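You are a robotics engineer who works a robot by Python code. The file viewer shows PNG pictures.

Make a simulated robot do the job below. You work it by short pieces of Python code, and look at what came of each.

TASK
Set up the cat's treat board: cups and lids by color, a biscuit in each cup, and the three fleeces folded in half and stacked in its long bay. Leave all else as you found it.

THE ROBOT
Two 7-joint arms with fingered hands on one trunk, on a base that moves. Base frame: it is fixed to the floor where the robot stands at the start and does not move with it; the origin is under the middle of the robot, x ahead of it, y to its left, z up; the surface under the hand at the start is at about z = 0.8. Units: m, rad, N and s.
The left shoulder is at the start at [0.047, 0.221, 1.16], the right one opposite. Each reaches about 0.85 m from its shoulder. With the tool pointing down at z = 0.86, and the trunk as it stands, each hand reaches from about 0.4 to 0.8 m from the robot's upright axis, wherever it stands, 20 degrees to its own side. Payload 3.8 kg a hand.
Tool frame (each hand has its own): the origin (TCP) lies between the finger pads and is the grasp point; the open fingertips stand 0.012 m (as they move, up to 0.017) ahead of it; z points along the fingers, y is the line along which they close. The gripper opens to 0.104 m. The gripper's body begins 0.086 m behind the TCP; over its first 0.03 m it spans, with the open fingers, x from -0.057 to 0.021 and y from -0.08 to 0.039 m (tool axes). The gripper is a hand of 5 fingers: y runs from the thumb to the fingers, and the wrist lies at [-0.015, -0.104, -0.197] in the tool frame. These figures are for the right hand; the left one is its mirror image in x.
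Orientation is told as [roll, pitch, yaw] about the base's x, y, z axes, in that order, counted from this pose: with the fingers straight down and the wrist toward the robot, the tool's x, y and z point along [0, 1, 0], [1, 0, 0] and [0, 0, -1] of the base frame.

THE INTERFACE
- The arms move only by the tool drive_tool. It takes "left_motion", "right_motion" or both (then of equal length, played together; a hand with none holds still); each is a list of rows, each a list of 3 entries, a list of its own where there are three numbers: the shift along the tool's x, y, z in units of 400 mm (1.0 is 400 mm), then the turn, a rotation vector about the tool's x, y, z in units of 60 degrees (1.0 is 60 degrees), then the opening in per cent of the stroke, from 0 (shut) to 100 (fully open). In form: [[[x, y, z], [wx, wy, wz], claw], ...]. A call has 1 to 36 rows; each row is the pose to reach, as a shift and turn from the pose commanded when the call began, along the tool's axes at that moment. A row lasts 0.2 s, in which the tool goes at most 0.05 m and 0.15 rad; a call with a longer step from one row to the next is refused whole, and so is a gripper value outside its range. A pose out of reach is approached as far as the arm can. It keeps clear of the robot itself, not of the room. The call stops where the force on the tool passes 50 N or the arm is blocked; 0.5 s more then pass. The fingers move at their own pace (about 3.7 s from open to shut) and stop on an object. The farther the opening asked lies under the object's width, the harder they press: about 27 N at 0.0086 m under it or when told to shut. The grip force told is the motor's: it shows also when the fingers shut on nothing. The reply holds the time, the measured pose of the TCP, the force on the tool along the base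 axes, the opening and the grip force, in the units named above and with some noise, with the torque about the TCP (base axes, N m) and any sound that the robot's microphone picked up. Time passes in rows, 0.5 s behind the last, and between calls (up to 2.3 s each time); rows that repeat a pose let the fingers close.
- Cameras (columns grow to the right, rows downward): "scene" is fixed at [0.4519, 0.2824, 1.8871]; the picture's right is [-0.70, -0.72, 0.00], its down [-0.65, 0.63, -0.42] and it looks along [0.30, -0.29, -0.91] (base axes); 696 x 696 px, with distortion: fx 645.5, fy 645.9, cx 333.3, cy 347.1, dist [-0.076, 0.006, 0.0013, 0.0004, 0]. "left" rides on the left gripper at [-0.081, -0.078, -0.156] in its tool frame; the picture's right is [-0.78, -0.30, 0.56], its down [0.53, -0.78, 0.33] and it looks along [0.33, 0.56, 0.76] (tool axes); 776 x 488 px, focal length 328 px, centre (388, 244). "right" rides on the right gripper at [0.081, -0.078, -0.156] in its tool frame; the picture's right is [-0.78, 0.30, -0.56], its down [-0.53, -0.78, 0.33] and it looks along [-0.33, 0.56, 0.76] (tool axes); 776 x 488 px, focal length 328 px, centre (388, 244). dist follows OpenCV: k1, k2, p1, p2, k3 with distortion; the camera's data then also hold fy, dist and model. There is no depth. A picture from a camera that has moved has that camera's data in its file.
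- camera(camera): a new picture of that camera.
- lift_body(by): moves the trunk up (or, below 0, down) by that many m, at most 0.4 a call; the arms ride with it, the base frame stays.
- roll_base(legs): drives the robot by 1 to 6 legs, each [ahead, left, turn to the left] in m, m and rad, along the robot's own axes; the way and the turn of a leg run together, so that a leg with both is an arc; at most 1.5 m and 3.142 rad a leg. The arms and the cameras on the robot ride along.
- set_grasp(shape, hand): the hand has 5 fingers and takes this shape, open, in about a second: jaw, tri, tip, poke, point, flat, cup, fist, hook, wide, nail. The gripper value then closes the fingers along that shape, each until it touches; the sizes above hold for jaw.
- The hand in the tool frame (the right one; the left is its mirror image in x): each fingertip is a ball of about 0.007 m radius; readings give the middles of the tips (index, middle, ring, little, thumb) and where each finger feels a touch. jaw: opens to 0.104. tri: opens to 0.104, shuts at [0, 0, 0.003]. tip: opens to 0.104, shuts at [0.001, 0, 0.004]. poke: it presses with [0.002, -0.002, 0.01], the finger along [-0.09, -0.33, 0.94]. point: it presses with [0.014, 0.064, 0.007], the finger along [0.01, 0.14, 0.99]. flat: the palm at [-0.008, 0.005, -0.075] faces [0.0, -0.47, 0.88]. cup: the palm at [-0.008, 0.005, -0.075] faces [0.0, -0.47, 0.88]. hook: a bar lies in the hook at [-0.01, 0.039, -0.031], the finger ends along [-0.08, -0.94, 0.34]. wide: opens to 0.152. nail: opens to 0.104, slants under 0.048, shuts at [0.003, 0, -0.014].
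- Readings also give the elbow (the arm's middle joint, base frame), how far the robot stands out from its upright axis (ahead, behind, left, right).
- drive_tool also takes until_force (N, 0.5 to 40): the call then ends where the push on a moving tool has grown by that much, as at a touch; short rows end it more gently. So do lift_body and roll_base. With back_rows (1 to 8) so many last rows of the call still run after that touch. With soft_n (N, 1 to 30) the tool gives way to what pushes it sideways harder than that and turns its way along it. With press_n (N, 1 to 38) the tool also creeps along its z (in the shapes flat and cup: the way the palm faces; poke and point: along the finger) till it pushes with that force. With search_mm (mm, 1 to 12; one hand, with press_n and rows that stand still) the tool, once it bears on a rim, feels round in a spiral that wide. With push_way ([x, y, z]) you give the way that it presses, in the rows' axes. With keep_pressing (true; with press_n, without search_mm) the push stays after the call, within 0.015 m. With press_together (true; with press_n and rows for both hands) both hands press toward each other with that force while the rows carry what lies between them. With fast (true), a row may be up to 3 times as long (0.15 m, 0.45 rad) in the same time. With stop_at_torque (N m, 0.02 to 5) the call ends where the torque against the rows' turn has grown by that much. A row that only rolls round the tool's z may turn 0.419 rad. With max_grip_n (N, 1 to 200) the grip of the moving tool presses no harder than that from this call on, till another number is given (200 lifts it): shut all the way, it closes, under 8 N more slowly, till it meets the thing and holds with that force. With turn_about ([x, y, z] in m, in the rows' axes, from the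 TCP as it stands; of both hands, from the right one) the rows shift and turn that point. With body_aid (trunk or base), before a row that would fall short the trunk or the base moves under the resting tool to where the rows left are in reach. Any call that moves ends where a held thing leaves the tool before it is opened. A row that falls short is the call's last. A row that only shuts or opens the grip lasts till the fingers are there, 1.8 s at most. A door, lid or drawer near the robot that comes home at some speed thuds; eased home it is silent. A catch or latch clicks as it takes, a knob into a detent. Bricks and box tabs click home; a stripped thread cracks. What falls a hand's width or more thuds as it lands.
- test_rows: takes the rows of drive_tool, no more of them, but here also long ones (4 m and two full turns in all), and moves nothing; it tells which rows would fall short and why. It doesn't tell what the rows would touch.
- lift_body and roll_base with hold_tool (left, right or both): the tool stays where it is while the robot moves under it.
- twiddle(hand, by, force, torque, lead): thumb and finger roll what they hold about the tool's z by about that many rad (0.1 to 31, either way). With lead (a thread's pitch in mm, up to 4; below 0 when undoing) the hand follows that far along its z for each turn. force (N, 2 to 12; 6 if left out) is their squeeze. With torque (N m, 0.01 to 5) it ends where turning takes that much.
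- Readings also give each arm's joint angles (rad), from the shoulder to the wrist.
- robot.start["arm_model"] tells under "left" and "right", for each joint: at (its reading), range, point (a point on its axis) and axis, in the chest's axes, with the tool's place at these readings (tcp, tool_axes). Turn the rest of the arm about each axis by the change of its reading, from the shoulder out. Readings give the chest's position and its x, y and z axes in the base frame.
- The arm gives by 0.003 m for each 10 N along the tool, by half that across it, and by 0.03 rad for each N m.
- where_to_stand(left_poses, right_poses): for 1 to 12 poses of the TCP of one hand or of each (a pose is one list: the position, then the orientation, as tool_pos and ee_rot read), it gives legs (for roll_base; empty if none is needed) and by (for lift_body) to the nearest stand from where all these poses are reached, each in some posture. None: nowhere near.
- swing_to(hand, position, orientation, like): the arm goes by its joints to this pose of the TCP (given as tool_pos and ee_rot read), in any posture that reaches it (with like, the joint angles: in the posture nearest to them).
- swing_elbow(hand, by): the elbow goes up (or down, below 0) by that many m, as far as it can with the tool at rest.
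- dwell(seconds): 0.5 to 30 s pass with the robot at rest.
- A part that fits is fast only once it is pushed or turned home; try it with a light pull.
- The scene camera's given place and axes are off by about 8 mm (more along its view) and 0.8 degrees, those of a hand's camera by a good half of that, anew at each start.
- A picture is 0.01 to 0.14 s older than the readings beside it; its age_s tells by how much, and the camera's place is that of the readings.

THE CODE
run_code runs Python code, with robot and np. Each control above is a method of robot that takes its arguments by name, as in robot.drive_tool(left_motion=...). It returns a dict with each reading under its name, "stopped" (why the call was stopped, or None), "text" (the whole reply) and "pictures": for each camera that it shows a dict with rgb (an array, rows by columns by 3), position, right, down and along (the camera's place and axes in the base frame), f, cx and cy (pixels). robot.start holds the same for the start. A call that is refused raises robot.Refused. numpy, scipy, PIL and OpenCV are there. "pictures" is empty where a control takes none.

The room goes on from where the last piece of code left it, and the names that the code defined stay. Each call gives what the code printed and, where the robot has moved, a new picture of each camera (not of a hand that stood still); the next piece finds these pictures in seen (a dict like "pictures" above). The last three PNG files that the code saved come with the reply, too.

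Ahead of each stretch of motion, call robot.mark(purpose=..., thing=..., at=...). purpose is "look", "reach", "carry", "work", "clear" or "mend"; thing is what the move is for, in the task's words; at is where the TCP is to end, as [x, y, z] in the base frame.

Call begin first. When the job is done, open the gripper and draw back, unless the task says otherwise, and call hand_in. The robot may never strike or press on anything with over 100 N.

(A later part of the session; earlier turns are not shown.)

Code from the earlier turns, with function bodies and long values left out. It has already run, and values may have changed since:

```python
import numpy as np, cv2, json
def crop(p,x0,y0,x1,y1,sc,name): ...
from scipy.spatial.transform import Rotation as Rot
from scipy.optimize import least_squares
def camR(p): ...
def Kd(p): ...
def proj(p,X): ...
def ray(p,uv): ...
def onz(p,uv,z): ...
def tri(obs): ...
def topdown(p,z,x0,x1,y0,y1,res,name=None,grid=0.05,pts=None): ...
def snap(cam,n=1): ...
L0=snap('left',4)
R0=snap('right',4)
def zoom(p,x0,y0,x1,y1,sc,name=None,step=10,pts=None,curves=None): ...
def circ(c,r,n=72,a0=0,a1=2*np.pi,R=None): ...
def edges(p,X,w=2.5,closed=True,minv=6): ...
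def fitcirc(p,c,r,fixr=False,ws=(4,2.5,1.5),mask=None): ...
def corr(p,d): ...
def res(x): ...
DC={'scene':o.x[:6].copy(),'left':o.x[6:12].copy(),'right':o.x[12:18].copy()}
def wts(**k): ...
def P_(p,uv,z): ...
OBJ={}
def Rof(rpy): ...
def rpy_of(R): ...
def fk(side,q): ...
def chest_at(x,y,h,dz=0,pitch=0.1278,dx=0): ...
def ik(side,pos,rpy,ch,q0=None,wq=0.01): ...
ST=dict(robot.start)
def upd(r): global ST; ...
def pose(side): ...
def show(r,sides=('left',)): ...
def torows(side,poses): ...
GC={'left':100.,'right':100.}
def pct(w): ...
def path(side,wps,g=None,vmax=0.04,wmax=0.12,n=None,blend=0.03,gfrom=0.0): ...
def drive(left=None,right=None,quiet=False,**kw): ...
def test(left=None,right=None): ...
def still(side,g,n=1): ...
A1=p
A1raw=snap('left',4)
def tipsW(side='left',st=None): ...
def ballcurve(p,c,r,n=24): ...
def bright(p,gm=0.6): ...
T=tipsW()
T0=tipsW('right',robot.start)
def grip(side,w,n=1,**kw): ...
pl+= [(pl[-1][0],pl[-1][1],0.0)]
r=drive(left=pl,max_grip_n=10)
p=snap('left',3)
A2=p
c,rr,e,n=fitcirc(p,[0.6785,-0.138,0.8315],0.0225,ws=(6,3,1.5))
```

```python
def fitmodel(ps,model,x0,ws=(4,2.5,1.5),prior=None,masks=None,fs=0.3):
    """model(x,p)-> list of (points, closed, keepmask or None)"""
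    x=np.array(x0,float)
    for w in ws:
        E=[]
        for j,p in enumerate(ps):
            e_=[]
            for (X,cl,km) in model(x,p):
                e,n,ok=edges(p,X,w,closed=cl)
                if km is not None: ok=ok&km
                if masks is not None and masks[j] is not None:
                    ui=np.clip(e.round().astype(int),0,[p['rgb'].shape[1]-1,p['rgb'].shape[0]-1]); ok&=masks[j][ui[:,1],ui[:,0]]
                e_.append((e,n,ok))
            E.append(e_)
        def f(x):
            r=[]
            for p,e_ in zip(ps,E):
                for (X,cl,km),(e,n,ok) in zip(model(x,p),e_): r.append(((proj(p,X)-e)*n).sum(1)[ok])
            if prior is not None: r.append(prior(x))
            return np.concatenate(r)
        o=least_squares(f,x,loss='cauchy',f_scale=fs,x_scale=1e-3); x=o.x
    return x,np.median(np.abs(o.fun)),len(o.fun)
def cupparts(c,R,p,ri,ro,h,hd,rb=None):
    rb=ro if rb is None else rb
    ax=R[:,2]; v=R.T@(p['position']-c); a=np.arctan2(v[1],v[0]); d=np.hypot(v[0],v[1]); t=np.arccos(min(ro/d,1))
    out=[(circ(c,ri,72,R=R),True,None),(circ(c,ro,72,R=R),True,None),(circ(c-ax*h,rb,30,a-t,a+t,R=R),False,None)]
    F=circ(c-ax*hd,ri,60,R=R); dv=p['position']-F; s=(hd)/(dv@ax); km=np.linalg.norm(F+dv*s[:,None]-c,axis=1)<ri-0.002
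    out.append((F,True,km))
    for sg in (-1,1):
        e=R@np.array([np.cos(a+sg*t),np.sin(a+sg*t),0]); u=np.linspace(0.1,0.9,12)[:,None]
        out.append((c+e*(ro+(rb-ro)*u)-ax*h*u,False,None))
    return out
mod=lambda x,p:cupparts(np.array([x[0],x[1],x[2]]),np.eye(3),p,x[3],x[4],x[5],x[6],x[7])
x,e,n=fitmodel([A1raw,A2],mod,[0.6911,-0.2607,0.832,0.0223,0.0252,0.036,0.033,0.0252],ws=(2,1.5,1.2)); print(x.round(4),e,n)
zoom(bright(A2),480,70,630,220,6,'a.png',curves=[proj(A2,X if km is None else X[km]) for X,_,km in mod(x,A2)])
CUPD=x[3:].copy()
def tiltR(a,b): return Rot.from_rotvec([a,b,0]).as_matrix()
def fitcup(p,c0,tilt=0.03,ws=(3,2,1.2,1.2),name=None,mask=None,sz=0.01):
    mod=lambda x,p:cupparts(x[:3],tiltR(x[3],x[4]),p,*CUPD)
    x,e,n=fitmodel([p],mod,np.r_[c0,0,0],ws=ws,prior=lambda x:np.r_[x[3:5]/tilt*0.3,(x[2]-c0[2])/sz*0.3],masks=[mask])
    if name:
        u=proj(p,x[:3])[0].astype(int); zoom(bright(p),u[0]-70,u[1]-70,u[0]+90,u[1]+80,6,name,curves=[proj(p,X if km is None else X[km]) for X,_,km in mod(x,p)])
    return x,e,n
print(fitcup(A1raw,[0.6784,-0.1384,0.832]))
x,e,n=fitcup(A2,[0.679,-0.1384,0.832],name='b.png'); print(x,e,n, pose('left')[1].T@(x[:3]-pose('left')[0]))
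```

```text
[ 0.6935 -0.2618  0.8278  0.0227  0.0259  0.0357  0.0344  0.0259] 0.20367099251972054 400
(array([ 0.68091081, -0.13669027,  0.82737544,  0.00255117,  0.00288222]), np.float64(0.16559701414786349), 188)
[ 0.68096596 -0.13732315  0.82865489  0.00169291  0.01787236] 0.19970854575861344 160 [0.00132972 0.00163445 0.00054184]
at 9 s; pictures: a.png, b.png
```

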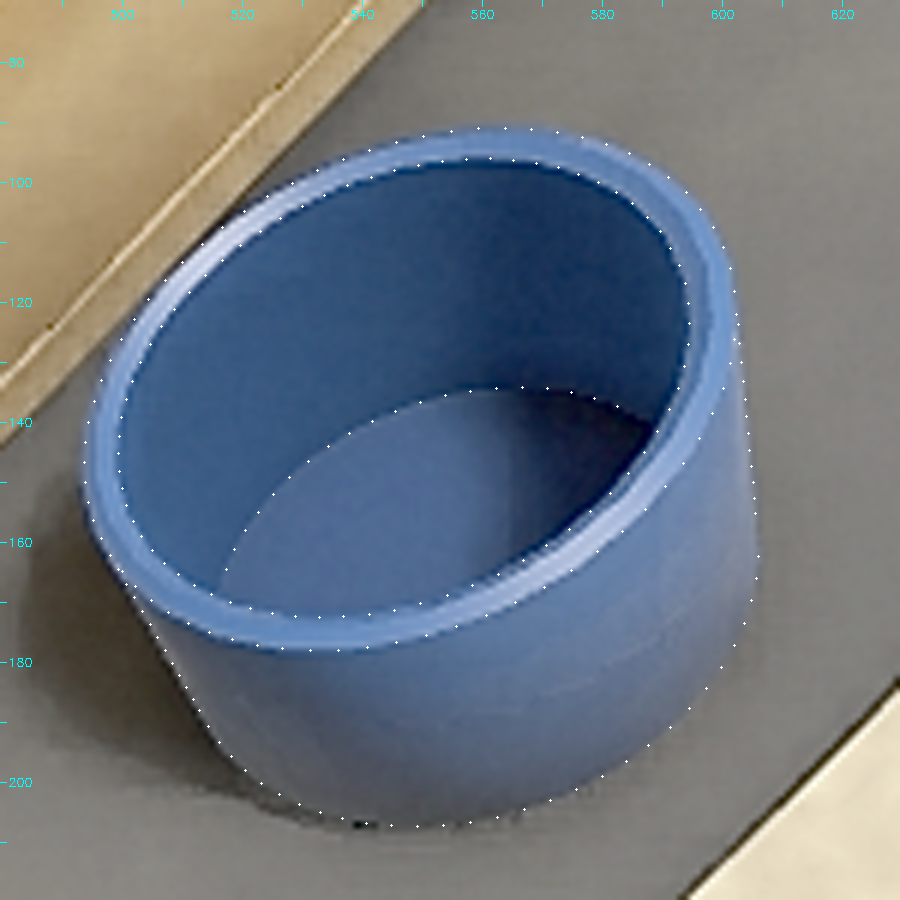

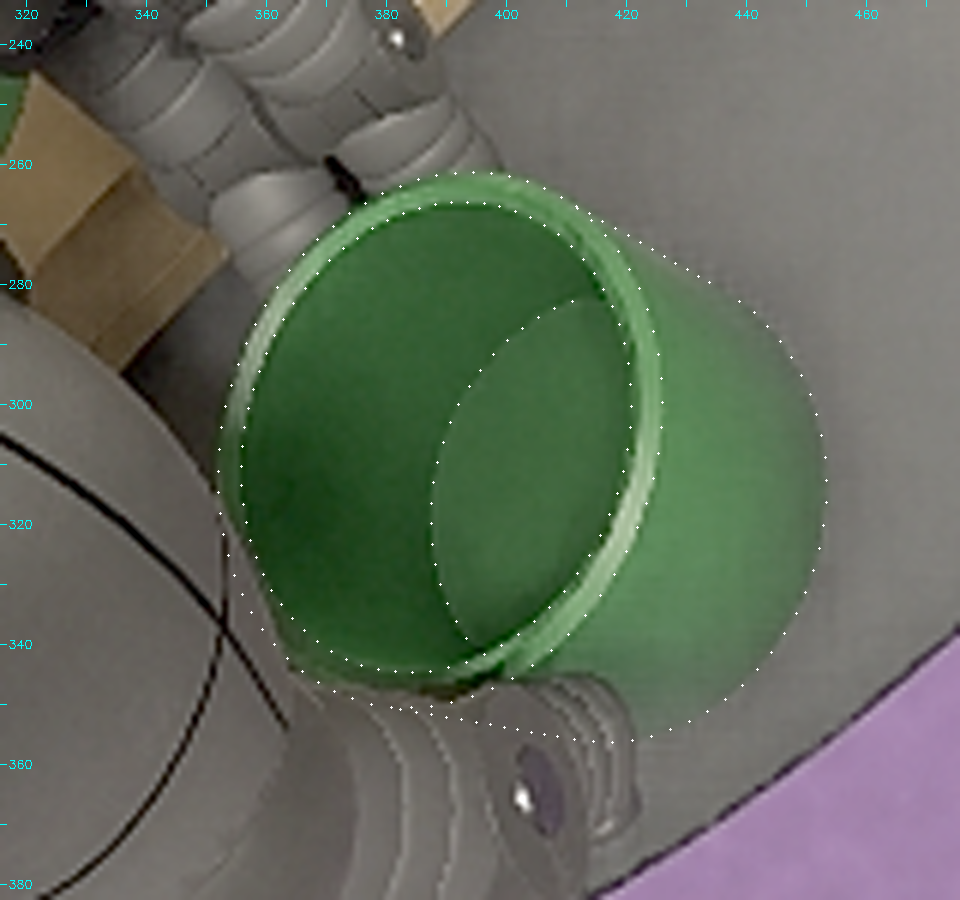

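```python
def intool(X,side='left'): p,R=pose(side); return R.T@(np.array(X)-p)
def inbase(v,side='left'): p,R=pose(side); return p+R@np.array(v)
HOLD=intool(x[:3]); ZG=pose('left')[0][2]
robot.mark(purpose='carry',thing='green cup',at=[0.7915,-0.0835,0.835])
pl=path('left',[([0.679,-0.136,0.893],None),([0.7915,-0.0835,0.893],[0,0,-0.2]),([0.7915,-0.0835,0.867],[0,0,-0.2])],vmax=0.028,blend=0.025)
print(len(pl)); r=drive(left=pl)
def colmask(p,col,dil=3):
    h=cv2.cvtColor(p['rgb'],cv2.COLOR_RGB2HSV).astype(int); H,S_,V=h[...,0],h[...,1],h[...,2]
    m={'g':(H>45)&(H<72)&(S_>70),'r':((H<5)|(H>172))&(S_>140),'b':(H>100)&(H<125)&(S_>70),'y':(H>20)&(H<32)&(S_>165)}[col]
    return cv2.dilate(m.astype(np.uint8),np.ones((2*dil+1,2*dil+1),np.uint8))>0
p=snap('left',3); A3=p
xc,e,n=fitcup(p,inbase(HOLD)); print('cup',xc.round(4),e,n,intool(xc[:3]).round(4))
B=xc[:3]-tiltR(*xc[3:])[:,2]*CUPD[2]; zr=B[2]-(pose('left')[0][2]-ZG)+0.028; print('bottom',B.round(4),'zr',zr)
u=proj(p,xc[:3])[0].astype(int)
zoom(bright(p,0.8),u[0]-130,u[1]-110,u[0]+130,u[1]+110,5,'a.png',curves=[proj(p,circ([B[0],B[1],zr],0.0391,60)),proj(p,circ([B[0],B[1],zr],0.027,40))])
```

```text
10
t 11.7 stopped: None
  left pos [0.791, -0.0825, 0.8679] rot [0.003, -0.005, -0.194] F [0.1, 0.1, -0.3] w 0.0399 gf 10.0 elbow [0.4662, 0.1809, 0.9891]
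  # left_touch: [[-0.0087, 0.0202, 0.004], [0.0063, 0.019, 0.0034], -, -, [-0.0018, -0.0291, 0.0029]]
  # left joints allow a turn about the tool's z of: [1.745, -1.745]
cup [ 0.7927 -0.0818  0.8673  0.0031  0.0109] 0.17464272745357656 168 [0.001  0.0015 0.0007]
bottom [ 0.7923 -0.0817  0.8316] zr 0.820893308232733
at 12 s; pictures: scene, left, a.png
```

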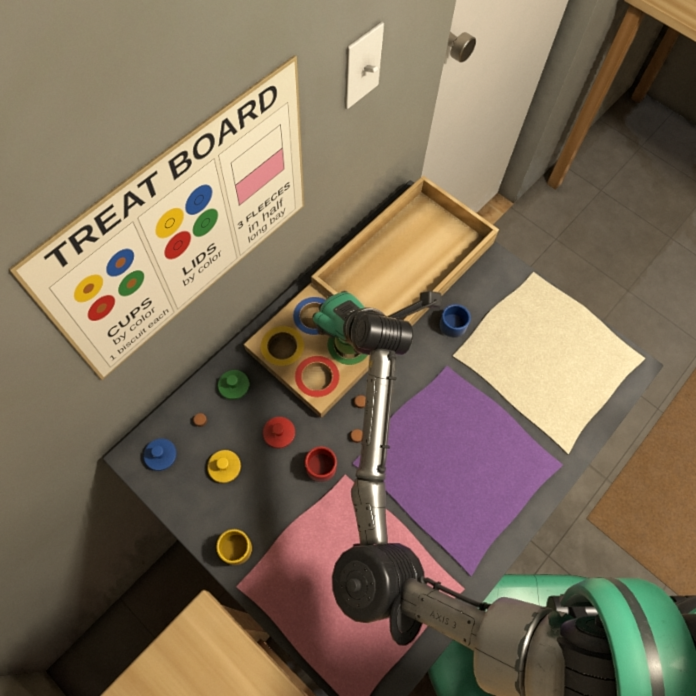

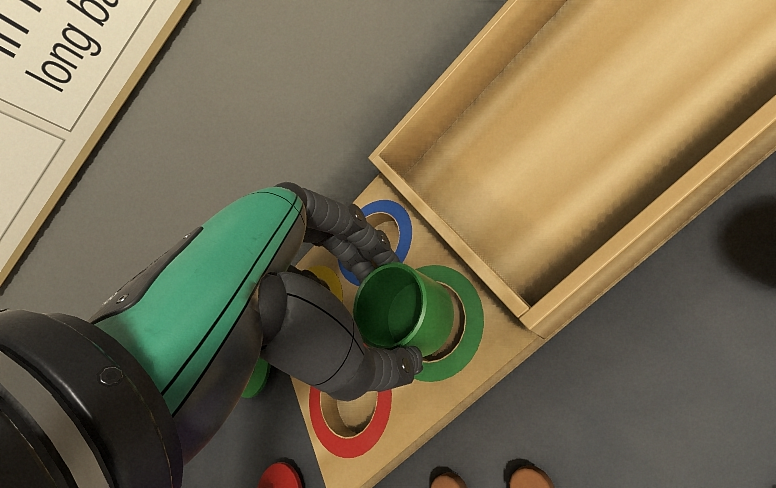

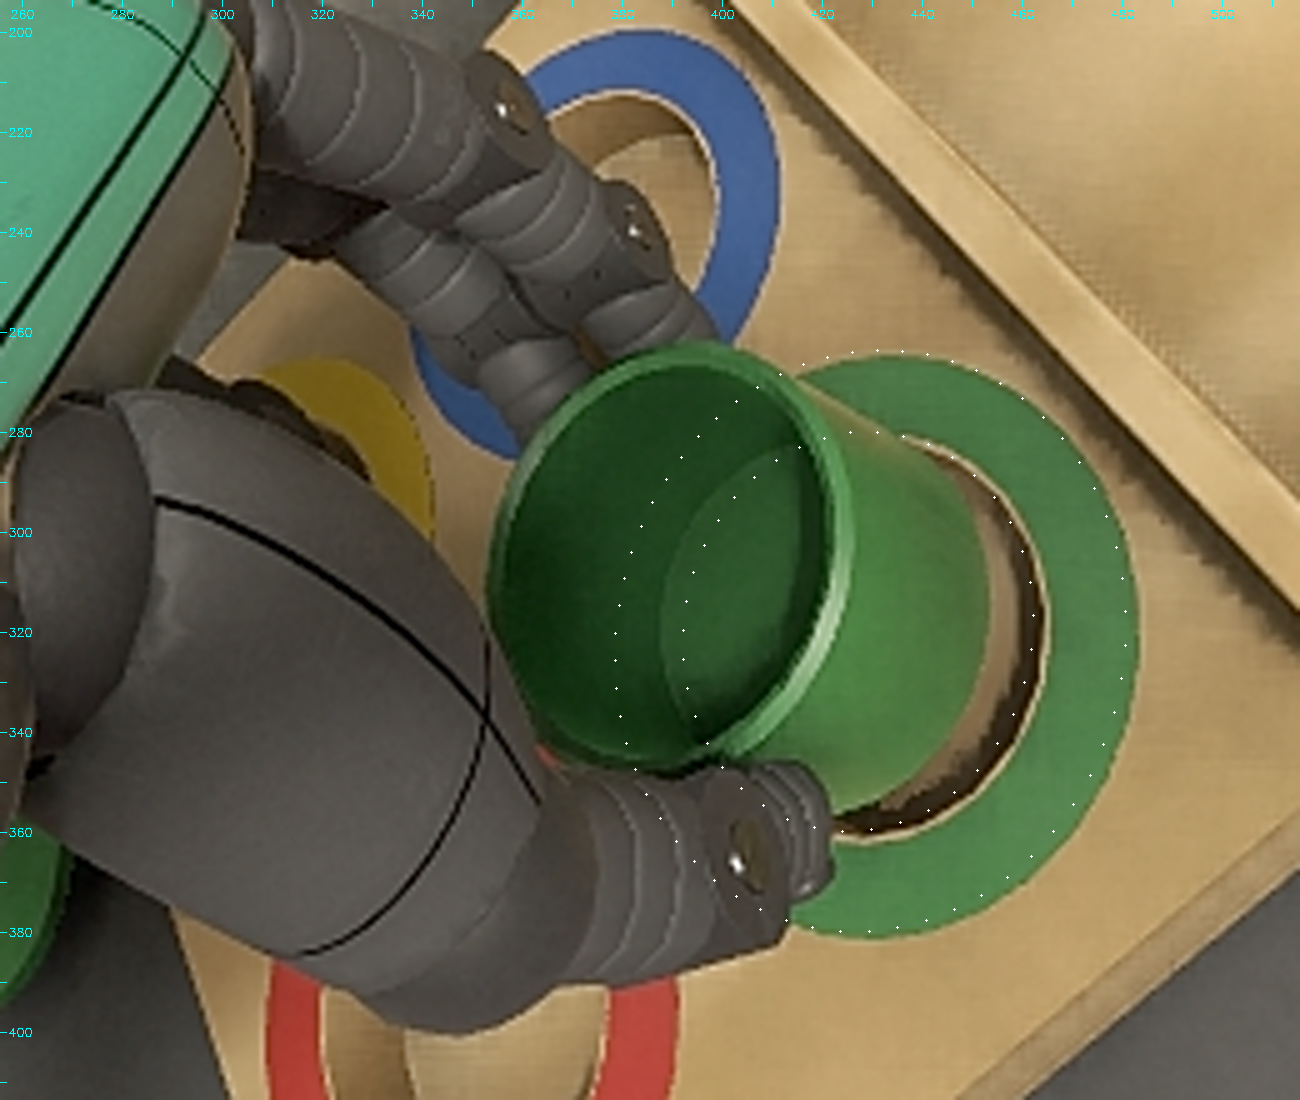

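```python
RING={k:OBJ['ring_'+k][:2].copy() for k in 'rgby'}; RC=np.mean(list(RING.values()),0)
def ringpos(x,k): 
    c,s=np.cos(x[3]),np.sin(x[3]); d=RING[k]-RC
    return np.array([RC[0]+x[0]+c*d[0]-s*d[1],RC[1]+x[1]+s*d[0]+c*d[1],0.823+x[2]])
def ringmask(p,X,col):
    # keep points where the ring's colour lies just inside and bare wood just outside
    c=X.mean(0); d=(X-c)/np.linalg.norm(X-c,axis=1,keepdims=True); m=colmask(p,col,0); H,W=m.shape
    h=cv2.cvtColor(p['rgb'],cv2.COLOR_RGB2HSV).astype(int); wood=(h[...,0]>10)&(h[...,0]<26)&(h[...,1]>70)&(h[...,1]<185)&(h[...,2]>60)
    f=lambda Y,M:(lambda u:M[np.clip(u[:,1],0,H-1),np.clip(u[:,0],0,W-1)])(proj(p,Y).round().astype(int))
    return f(X-d*0.005,m)&f(X+d*0.004,wood)
def fitboard(p,x0,zprior=None,name=None,ws=(5,3,1.5,1.2),cols='rgby'):
    x=np.array(x0,float)
    for w in ws:
        km={k:ringmask(p,circ(ringpos(x,k),0.0391,90),k) for k in cols}
        mod=lambda x,p:[(circ(ringpos(x,k),0.0391,90),True,km[k]) for k in cols]
        x,e,n=fitmodel([p],mod,x,ws=(w,),prior=lambda x:np.r_[x[3]/0.02*0.3,(0 if zprior is None else (x[2]-zprior[0])/zprior[1]*0.3)],fs=0.3 if w<2 else 1)
    if name:
        u=proj(p,np.r_[RC,0.823])[0].astype(int); zoom(bright(p,0.8),u[0]-150,u[1]-140,u[0]+150,u[1]+160,4,name,curves=[proj(p,X[k_]) for X,_,k_ in mod(x,p)])
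    return x,e,n
xb,e,n=fitboard(p,[0.003,0.003,-0.002,0],name='a.png'); print(xb.round(4),e,n,ringpos(xb,'g').round(4),(ringpos(xb,'g')-B).round(4))
xb2,e,n=fitboard(p,xb,zprior=(zr-0.823,0.00001)); print(xb2.round(4),e,n,ringpos(xb2,'g').round(4),(ringpos(xb2,'g')-B).round(4))
c,rr,e,n=fitcirc(p,ringpos(xb,'g'),0.0275,ws=(1.5,1.2),mask=np.array([(a>3.3)|(a<0.1) for a in np.linspace(0,2*np.pi,72,endpoint=False)])); print(c,rr,e,n)
```

```text
[ 0.0021  0.0043 -0.0032 -0.0008] 0.20445076157480024 165 [ 0.7909 -0.0822  0.8198] [-0.0014 -0.0005 -0.0118]
[ 0.0021  0.0043 -0.0032 -0.0008] 0.20325416573239483 165 [ 0.7909 -0.0822  0.8198] [-0.0014 -0.0005 -0.0118]
[ 0.79176722 -0.08073826  0.81981073] 0.028163975260048928 0.35685081988035433 25
at 12 s; pictures: a.png
```

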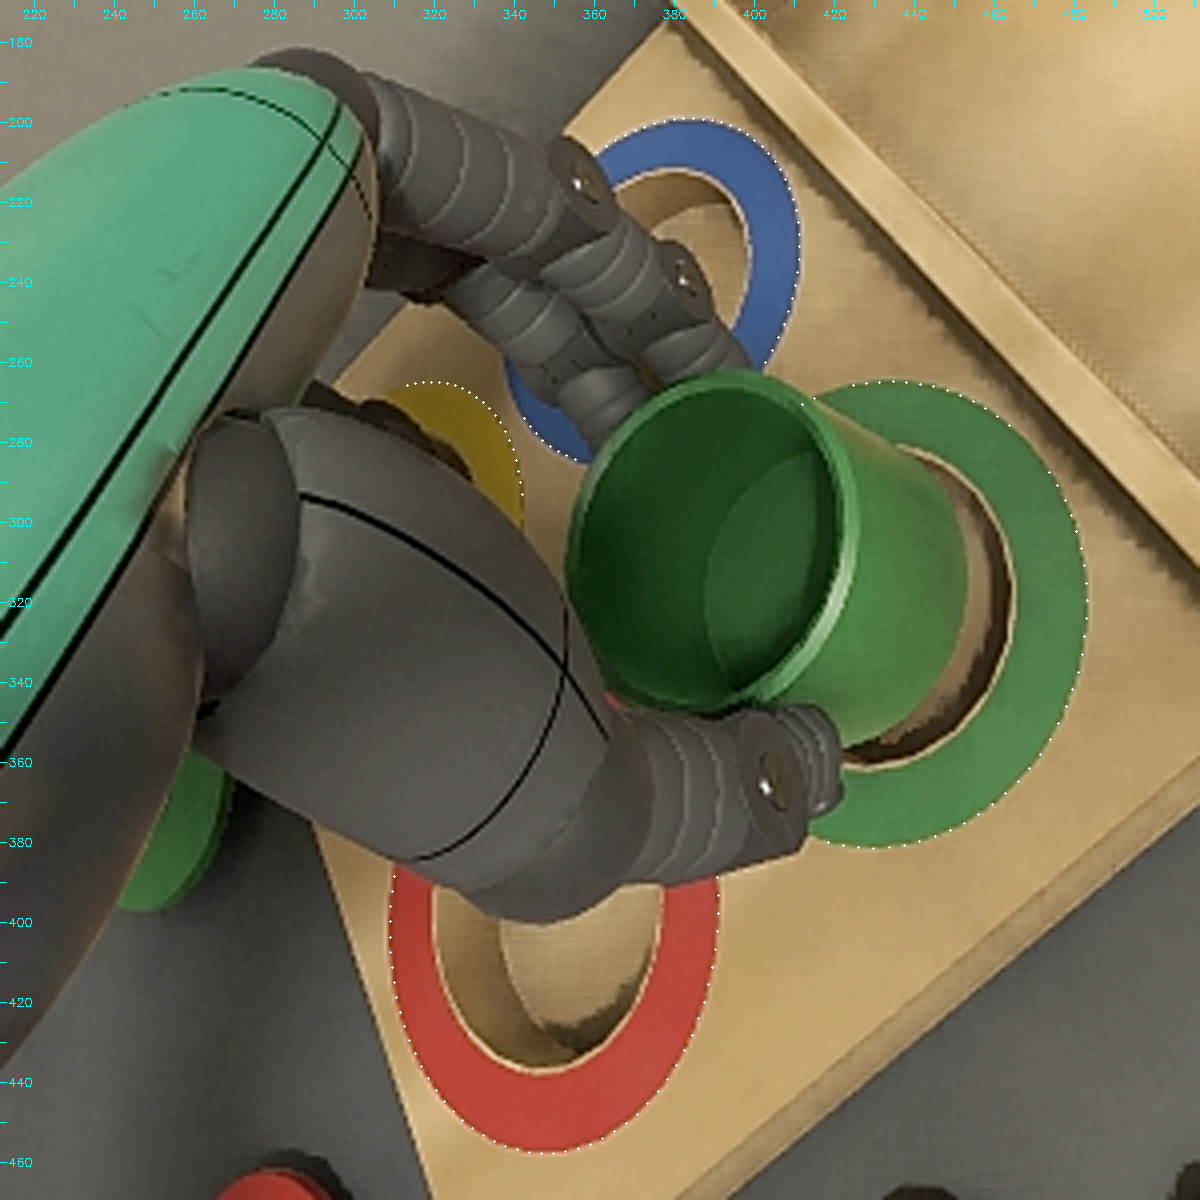

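```python
def lower(side,dxy,zend,first=0.004,step=0.008,**kw):
    p,R=pose(side); q=p+np.r_[dxy,0]; g=GC[side]
    zs=[p[2]-first]; 
    while zs[-1]-step>zend+0.001: zs.append(zs[-1]-step)
    zs.append(zend)
    return drive(**{side:[(np.r_[q[:2],z],R,g) for z in zs]},**kw)
robot.mark(purpose='carry',thing='green cup',at=[0.7894,-0.0832,0.834])
r=lower('left',[-0.0016,-0.0007],0.831,until_force=3)
print(r['left_moment'])
```

```text
t 13.8 stopped: stopped in row 5 (left hand): the force on the tool changed by as much as was asked; the commanded pose now lies on the row's line, as far along as the tool got
  left pos [0.7897, -0.084, 0.8391] rot [0.003, -0.005, -0.194] F [0.3, 0.6, -0.1] w 0.0395 gf 10.4 elbow [0.459, 0.18, 0.9812]
  # left_touch: [[-0.0085, 0.0204, 0.004], [0.0061, 0.0192, 0.0042], -, -, [0.0002, -0.0295, 0.0035]]
  # left joints allow a turn about the tool's z of: [1.745, -1.745]
  # stopped in row 5 (left hand): the force on the tool changed by as much as was asked; the commanded pose now lies on the row's line, as far along as the tool got
[-0.06, -0.01, -0.02]
at 14 s; pictures: scene, left
```

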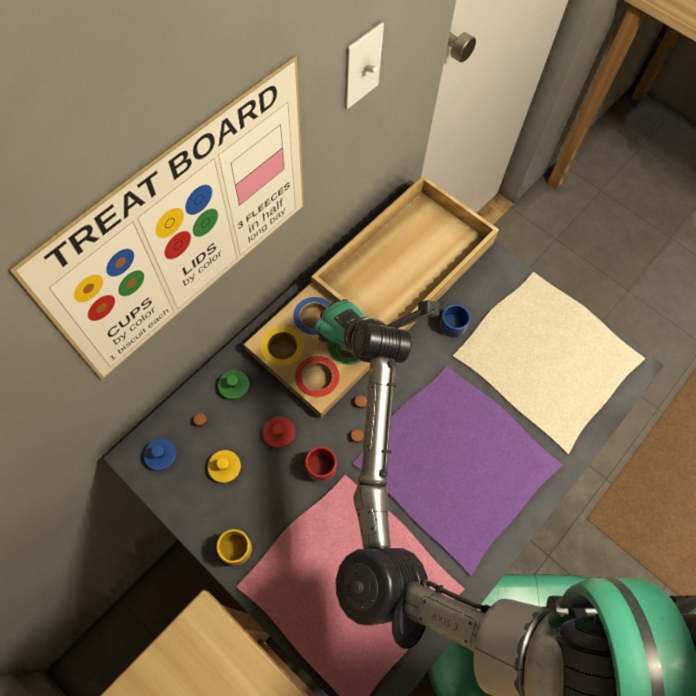

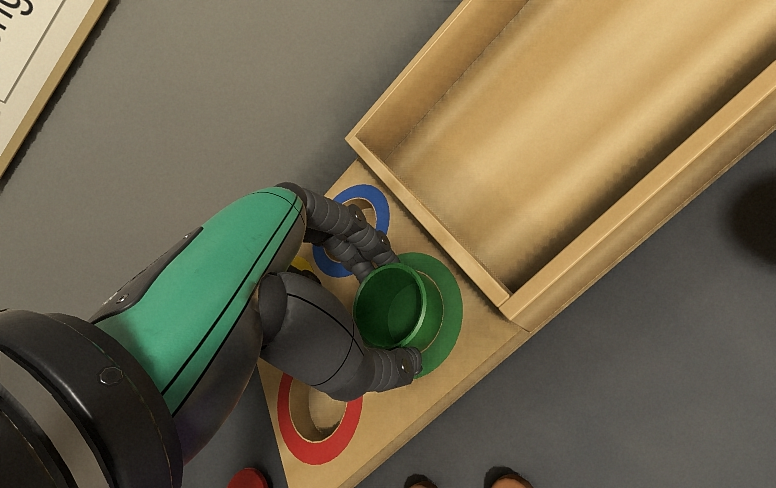

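```python
p=seen['left']; xb,e,n=fitboard(p,[0.002,0.004,-0.003,0]); print(xb.round(4),e,n)
xc,e,n=fitcup(p,inbase(HOLD)); print('cup',xc.round(4),'rim over board',xc[2]-0.823-xb[2],(xc[:2]-ringpos(xb,'g')[:2]).round(4))
c=ringpos(xb,'r')
for dep in (0.018,0.020,0.022):
    F=circ(c-[0,0,dep],0.027,60); dv=p['position']-F; km=np.linalg.norm(F+dv*(dep/dv[:,2])[:,None]-c,axis=1)<0.024
    e_,n_,ok=edges(p,F,4); ok&=km&(e_[:,1]>402); print(dep,np.median(((e_-proj(p,F))*n_).sum(1)[ok]))
robot.mark(purpose='clear',thing='green cup',at=[0.79,-0.084,0.87])
r=grip('left',0.070)
robot.mark(purpose='reach',thing='red cup',at=[0.670,0.104,0.829])
pl=path('left',[([0.7897,-0.084,0.882],None),([0.670,0.104,0.882],[0,0,0.0]),([0.670,0.104,0.865],[0,0,0.0])],vmax=0.04,blend=0.025)
print(len(pl)); r=drive(left=pl)
p=snap('left',3); xc,e,n=fitcup(p,[0.670,0.104,0.829],tilt=0.005,ws=(7,4,2,1.2,1.2),name='a.png'); print(xc.round(4),e,n)
```

```text
[ 0.0018  0.0046 -0.0029 -0.0002] 0.20011425500821398 158
cup [ 0.7911 -0.0826  0.8383  0.0036  0.0072] rim over board 0.018220372568668573 [ 0.0004 -0.0007]
0.018 -0.5945286346943885
0.02 1.3719795168571878
0.022 3.335325129726194
t 15.7 stopped: None
  left pos [0.789, -0.0846, 0.8385] rot [0.003, -0.005, -0.194] F [0.3, 0.6, -0.5] w 0.0711 gf 0.1 elbow [0.459, 0.1799, 0.9797]
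  # left_mean force: [0.48, 0.97, -0.15]
  # right_mean force: [-0.04, -0.19, 0.06]
  # left joints allow a turn about the tool's z of: [1.745, -1.745]
10
t 18.1 stopped: None
  left pos [0.672, 0.1053, 0.8643] rot [0.0, 0.002, -0.006] F [0.2, 0.2, -0.2] w 0.0711 gf 0.1 elbow [0.3151, 0.3089, 0.965]
  # left joints allow a turn about the tool's z of: [3.665, -0.873]
[6.694e-01 1.043e-01 8.287e-01 3.700e-03 1.000e-04] 0.16328882102750109 205
at 18 s; pictures: scene, left, a.png
```

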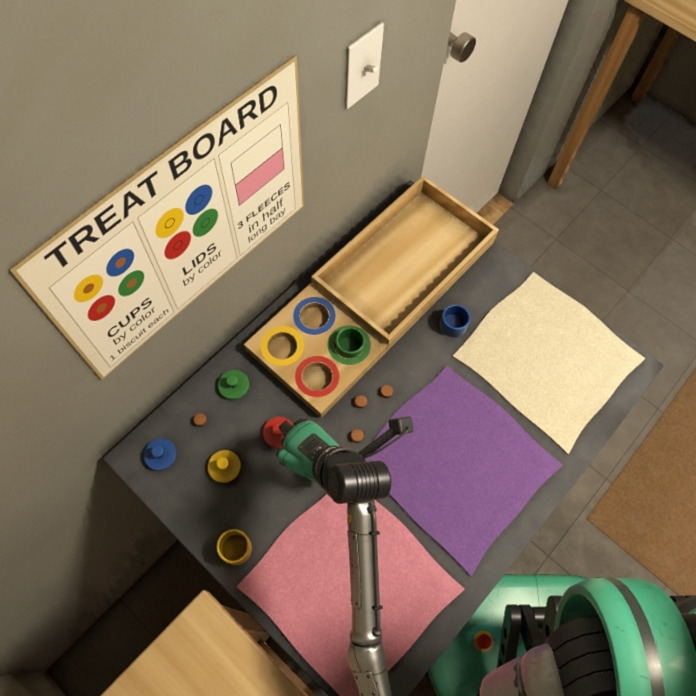

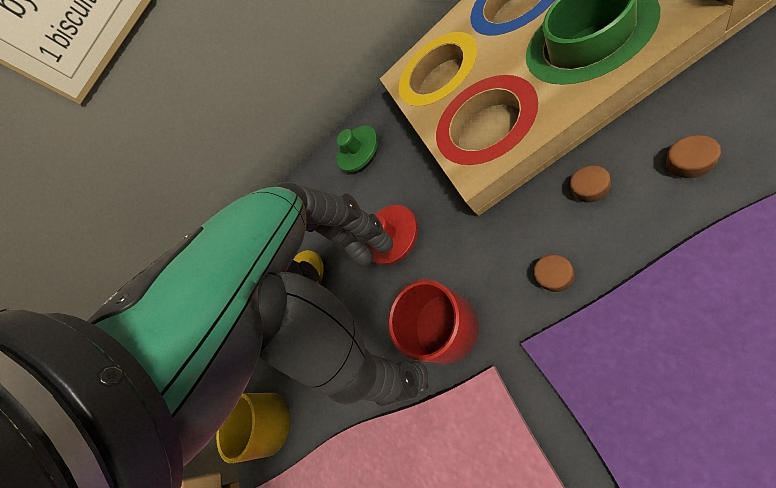

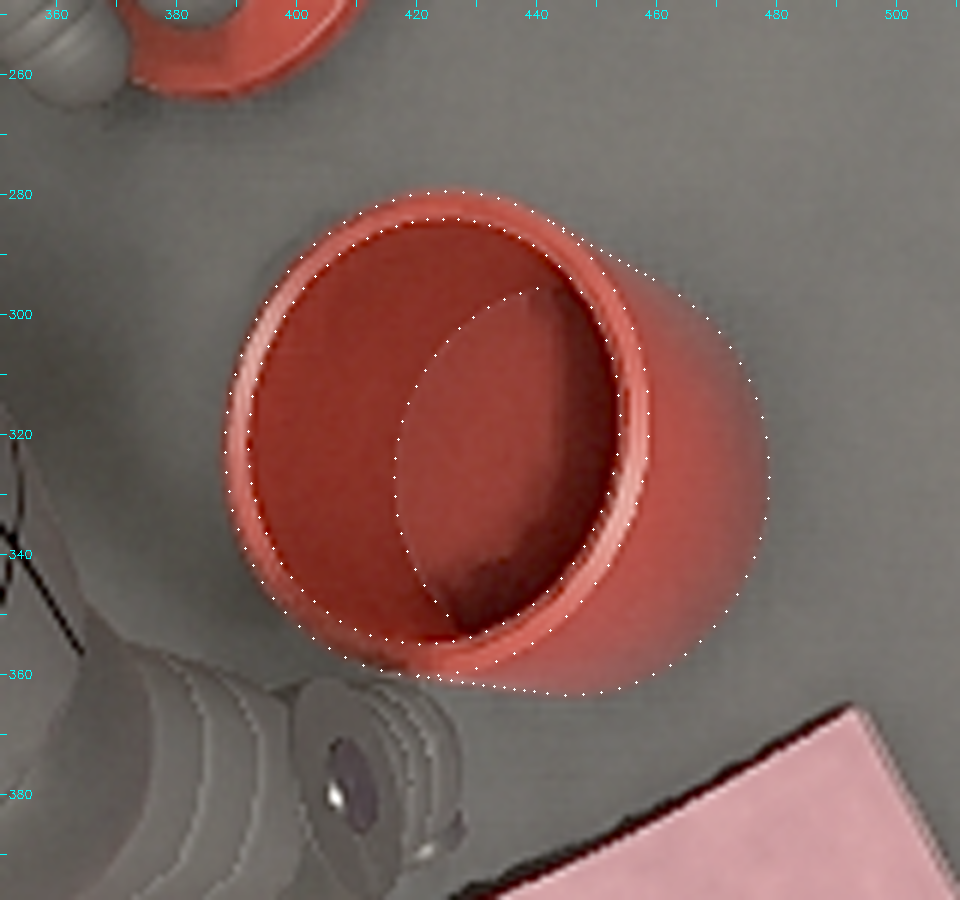

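```python
np.set_printoptions(suppress=True,precision=4)
CN={'r':'red','g':'green','b':'blue','y':'yellow'}
XB=np.array([0.002,0.0043,-0.003,0.])
def cup_pick_carry(k,xc,yaw0,yaw1,zc=0.893):
    global HOLD,ZG
    tg=np.array([xc[0],xc[1],xc[2]-0.002])-Rof([0,0,yaw0])@np.array([0.001,0.001,0])
    robot.mark(purpose='reach',thing=CN[k]+' cup',at=tg.tolist())
    pl=path('left',[(tg,[0,0,yaw0])],vmax=0.02); pl+=[(pl[-1][0],pl[-1][1],0.0)]
    r=drive(left=pl,max_grip_n=10)
    assert 0.035<r['left_gripper_width']<0.05
    x,e,n=fitcup(r['pictures']['left'] if 'left' in r['pictures'] else snap('left'),xc[:3]); HOLD=intool(x[:3]); ZG=pose('left')[0][2]; print('hold',HOLD,x[3:],e)
    h=ringpos(XB,k); t=h-Rof([0,0,yaw1])@HOLD; t[2]=ZG+0.028+0.009
    robot.mark(purpose='carry',thing=CN[k]+' cup',at=[t[0],t[1],ZG+0.009])
    p0=pose('left')[0]
    pl=path('left',[([p0[0],p0[1],zc],None),([t[0],t[1],zc],[0,0,yaw1]),(t,[0,0,yaw1])],vmax=0.032,blend=0.025)
    r=drive(left=pl)
    return cup_offset(k)
def cup_offset(k):
    p=snap('left',3); xc,e,n=fitcup(p,inbase(HOLD),name='a.png'); print('cup',xc,round(e,2),n,intool(xc[:3]))
    B=xc[:3]-tiltR(*xc[3:])[:,2]*CUPD[2]; zr=B[2]-(pose('left')[0][2]-ZG)+0.028
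    xb,e,n=fitboard(p,XB,name='b.png'); h=ringpos(xb,k); print('board',xb,round(e,2),n,'zr',zr,h[2])
    v=h-p['position']; h2=h+v*((zr-h[2])/v[2]); d=(0.5*(h+h2)-B)[:2]; print('offset',(h-B)[:2],(h2-B)[:2],d)
    return d
d=cup_pick_carry('r',xc,0.0,-0.1,zc=0.885)
```

```text
t 21.5 stopped: None
  left pos [0.6676, 0.1038, 0.8276] rot [-0.002, -0.002, 0.0] F [0.2, 0.4, 0.0] w 0.0399 gf 9.5 elbow [0.3001, 0.3059, 0.9569]
  # left_touch: [[-0.0083, 0.0228, 0.0042], [0.0068, 0.0202, 0.0038], -, -, [-0.0022, -0.0275, 0.0029]]
  # left joints allow a turn about the tool's z of: [3.665, -1.047]
hold [-0.0003  0.0031 -0.0017] [ 0.0029 -0.0006] 0.2191215166726961
t 24.0 stopped: None
  left pos [0.784, 0.0017, 0.8639] rot [-0.004, 0.002, -0.094] F [-0.2, 0.3, -0.2] w 0.0399 gf 7.4 elbow [0.4431, 0.2459, 1.0041]
  # left_touch: [[-0.0073, 0.0218, 0.0046], [0.0065, 0.0202, 0.0036], -, -, [-0.0012, -0.0268, 0.003]]
  # left joints allow a turn about the tool's z of: [1.92, -1.222]
cup [ 0.787   0.0009  0.8661  0.0098 -0.0007] 0.18 167 [-0.0005  0.0031 -0.0022]
board [ 0.0012  0.0042 -0.0028  0.0004] 0.2 266 zr 0.8220859122109447 0.8201508547223185
offset [-0.001  -0.0001] [-0.0019 -0.0008] [-0.0015 -0.0004]
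at 24 s; pictures: scene, left, a.png, b.png
```

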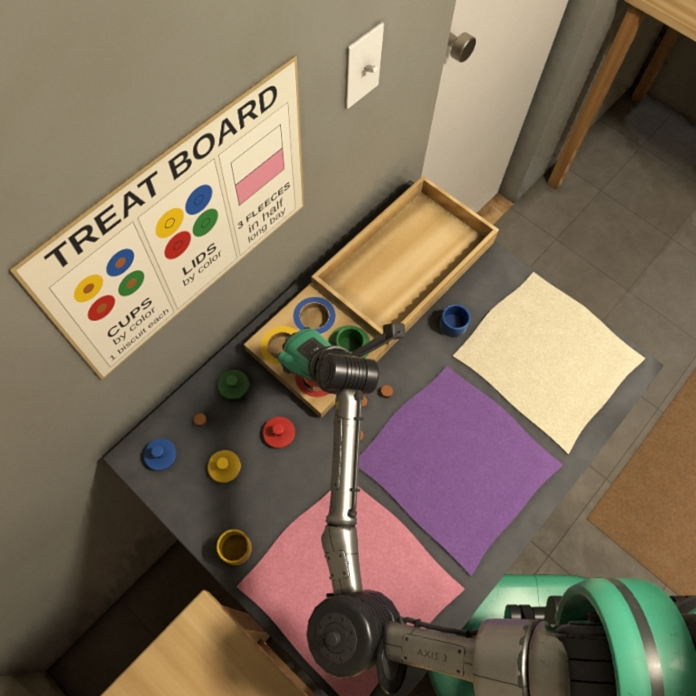

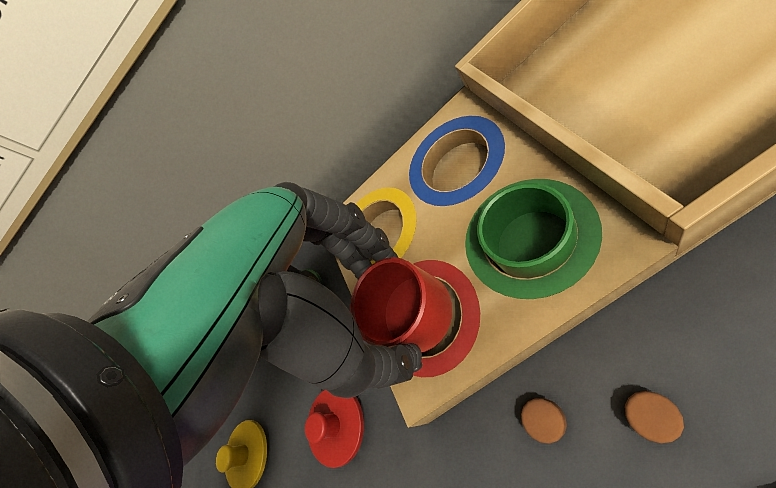

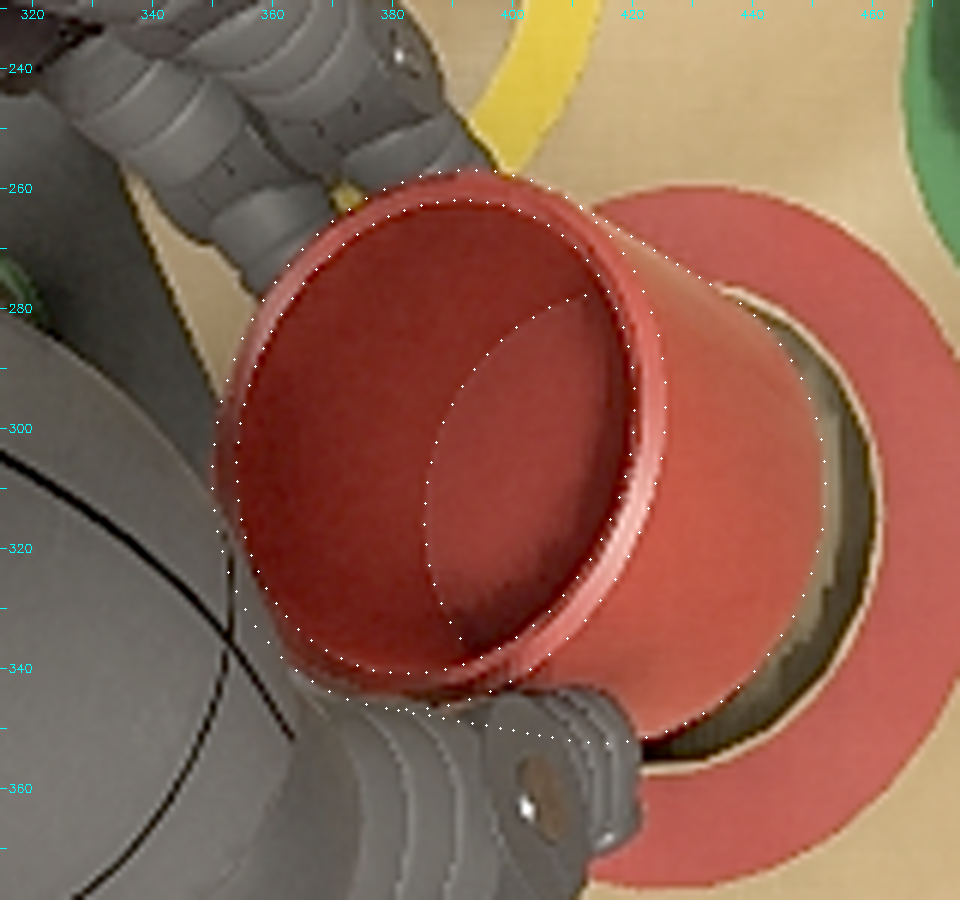

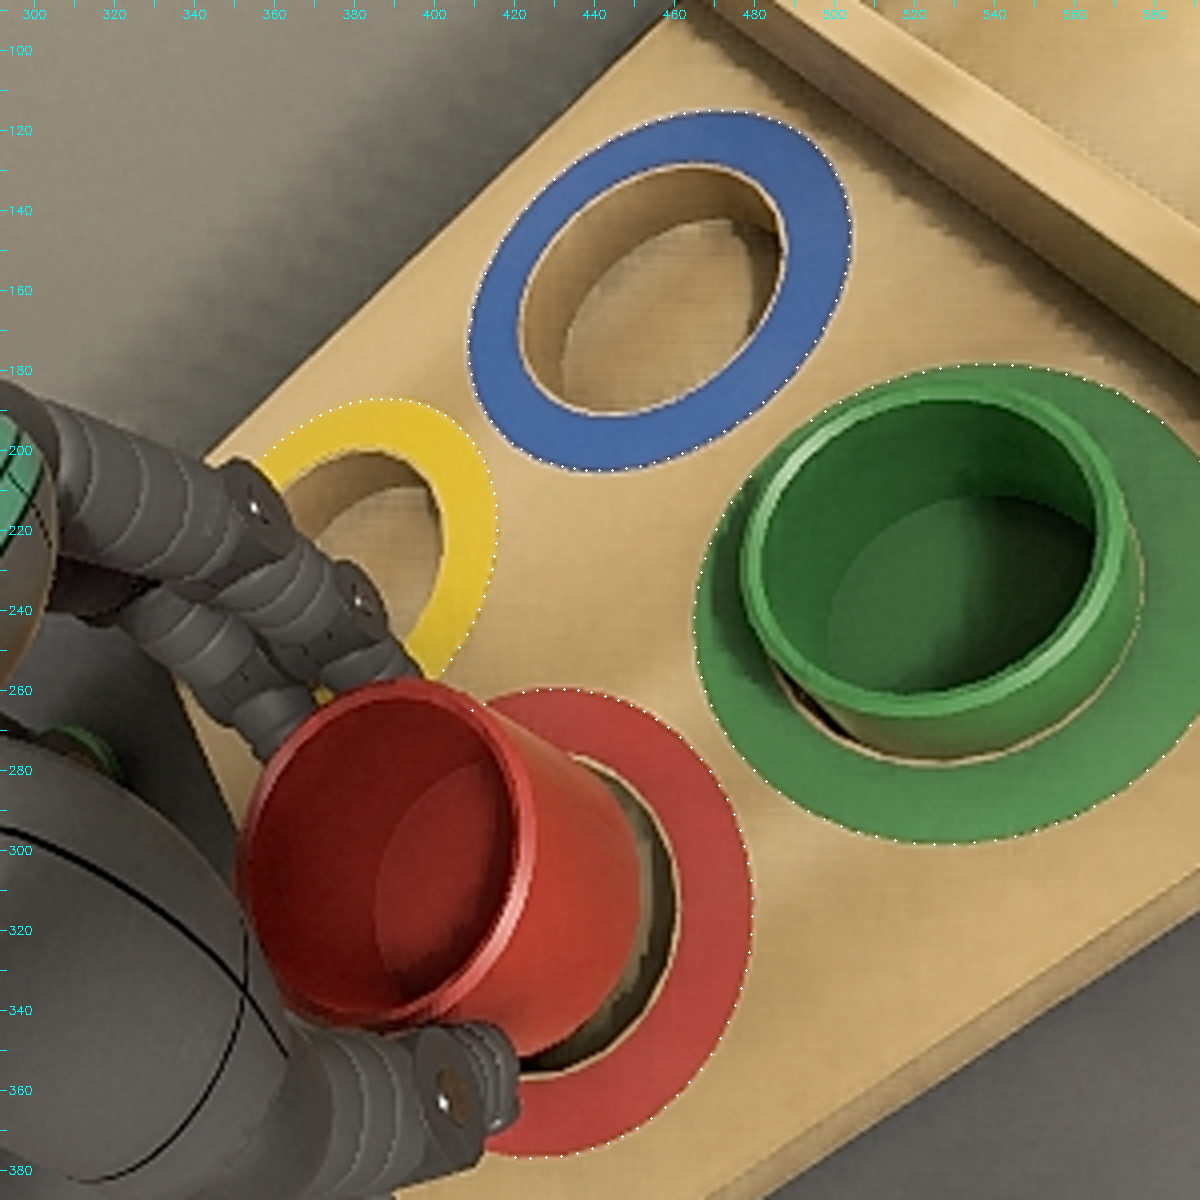

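```python
def cup_place(k,d):
    p0=pose('left')[0]
    robot.mark(purpose='carry',thing=CN[k]+' cup',at=[p0[0]+d[0],p0[1]+d[1],ZG+0.009])
    r=lower('left',d,ZG+0.0075,first=0.003,until_force=3)
    assert r['left_tool_pos'][2]<ZG+0.014,'not down'
    robot.mark(purpose='clear',thing=CN[k]+' cup',at=(pose('left')[0]+[0,0,0.04]).tolist())
    grip('left',0.068)
def cup_hover(k,c,yaw,zc=0.882):
    robot.mark(purpose='reach',thing=CN[k]+' cup',at=[c[0],c[1],0.827])
    p0=pose('left')[0]
    pl=path('left',[([p0[0],p0[1],zc],None),([c[0],c[1],zc],[0,0,yaw]),([c[0],c[1],0.866],[0,0,yaw])],vmax=0.04,blend=0.025)
    t=test(left=pl); assert t.startswith('every'),t
    drive(left=pl)
    p=snap('left',3); xc,e,n=fitcup(p,[c[0],c[1],0.8287],tilt=0.005,ws=(7,4,2,1.2,1.2),name='a.png'); print(xc,e,n); return xc
cup_place('r',d)
xc=cup_hover('y',[0.666,0.298],0.25)
```

```text
t 26.2 stopped: stopped in row 5 (left hand): the force on the tool changed by as much as was asked; the commanded pose now lies on the row's line, as far along as the tool got
  left pos [0.7829, 0.0009, 0.8377] rot [-0.004, 0.0, -0.094] F [-0.2, 0.1, 1.2] w 0.0403 gf 10.2 elbow [0.437, 0.2449, 0.995]
  # left_touch: [[-0.0092, 0.0234, 0.0064], [0.0077, 0.0203, 0.0037], -, -, [-0.0008, -0.0264, 0.0033]]
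  # left joints allow a turn about the tool's z of: [1.92, -2.094]
  # stopped in row 5 (left hand): the force on the tool changed by as much as was asked; the commanded pose now lies on the row's line, as far along as the tool got
t 27.7 stopped: None
  left pos [0.7832, 0.001, 0.8376] rot [-0.004, 0.0, -0.094] F [-0.2, 0.3, 0.6] w 0.07 gf 0.0 elbow [0.437, 0.2449, 0.995]
  # left_mean force: [-0.39, 0.3, 0.81]
  # left_touch: [-, [0.0138, 0.0425, 0.0118], -, -, -]
  # right_mean force: [-0.09, -0.15, 0.04]
  # left joints allow a turn about the tool's z of: [1.92, -2.094]
t 30.6 stopped: None
  left pos [0.6665, 0.2995, 0.8674] rot [0.005, 0.001, 0.246] F [-0.1, 0.1, 0.0] w 0.0689 gf 0.0 elbow [0.251, 0.3201, 0.9629]
  # left joints allow a turn about the tool's z of: [3.316, -2.443]
[ 0.6646  0.2975  0.8298  0.004  -0.0002] 0.18328953454905494 206
at 31 s; pictures: scene, left, a.png
```

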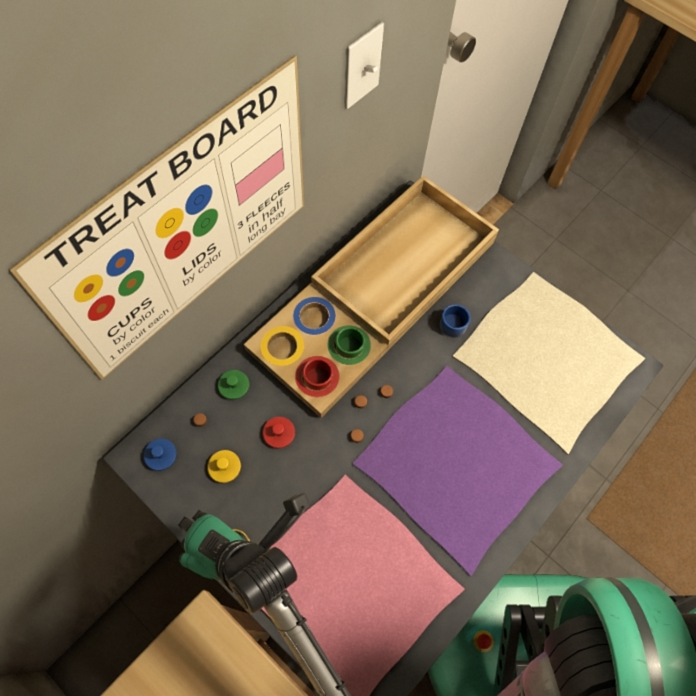

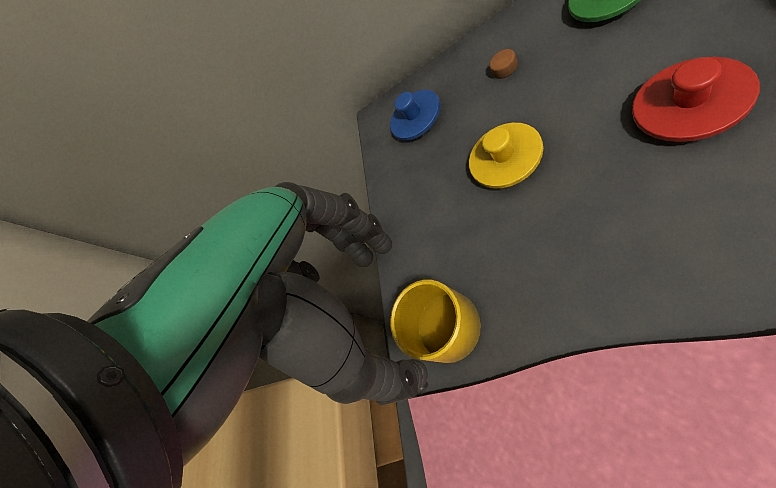

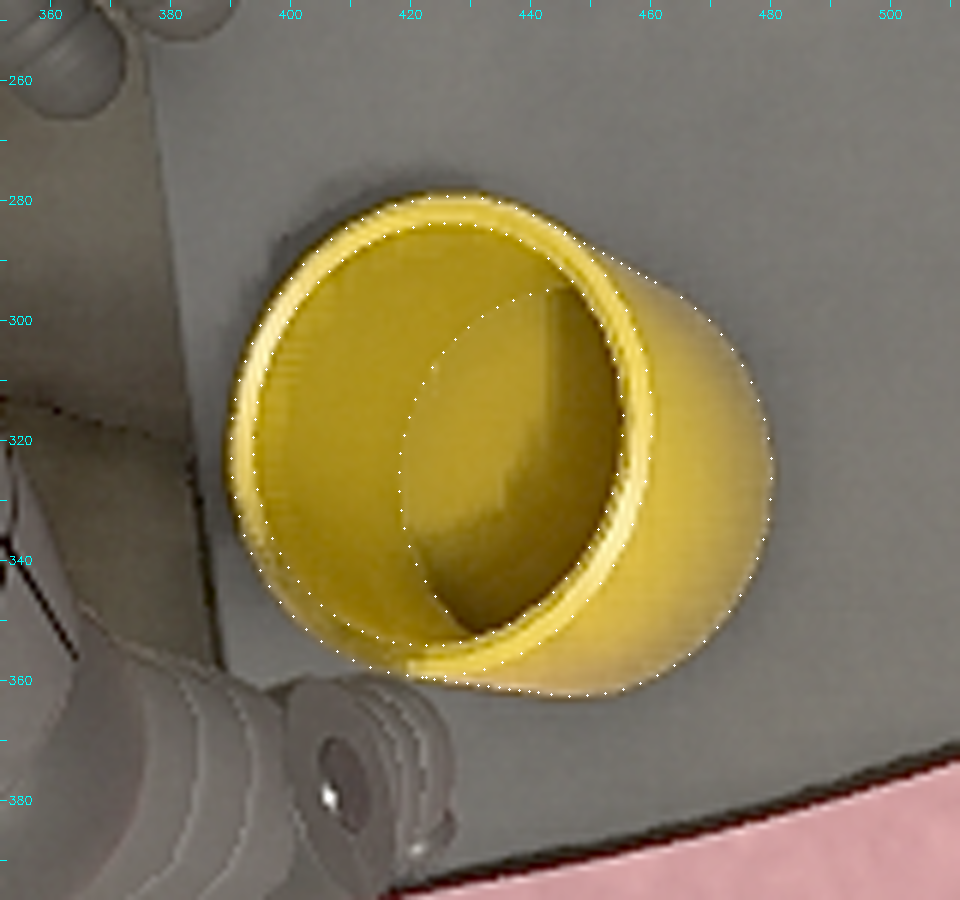

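```python
LY=p_ly=snap('left',3)
XB=np.array([0.001,0.0045,-0.003,0.])
xc2=xc.copy(); xc2[2]+=0.0015
d=cup_pick_carry('y',xc2,0.25,-0.1,zc=0.893)
```

```text
t 33.8 stopped: None
  left pos [0.6643, 0.2949, 0.8292] rot [0.0, -0.004, 0.245] F [0.7, 0.1, 0.0] w 0.0413 gf 9.9 elbow [0.2379, 0.3139, 0.9559]
  # left_touch: [[-0.0096, 0.0217, 0.004], [0.0055, 0.0212, 0.0035], -, -, [-0.0002, -0.0268, 0.0028]]
  # left joints allow a turn about the tool's z of: [3.316, -1.222]
hold [ 0.0014  0.0028 -0.0015] [0.0071 0.0029] 0.1827522432081251
t 37.7 stopped: None
  left pos [0.8715, 0.0057, 0.8655] rot [-0.003, 0.002, -0.1] F [-0.3, 0.1, -0.4] w 0.0413 gf 10.0 elbow [0.486, 0.1969, 1.0288]
  # left_touch: [[-0.0095, 0.0222, 0.0041], [0.006, 0.021, 0.0045], -, -, [0.0002, -0.0267, 0.0028]]
  # left joints allow a turn about the tool's z of: [1.047, -1.222]
cup [0.8745 0.0065 0.8667 0.014  0.0047] 0.19 183 [ 0.0011  0.0029 -0.0012]
board [ 0.0002  0.0051 -0.0031  0.0006] 0.26 274 zr 0.8227707043933684 0.8198684773238142
offset [-0.0024 -0.0008] [-0.0037 -0.0019] [-0.0031 -0.0014]
at 38 s; pictures: scene, left, a.png, b.png
```

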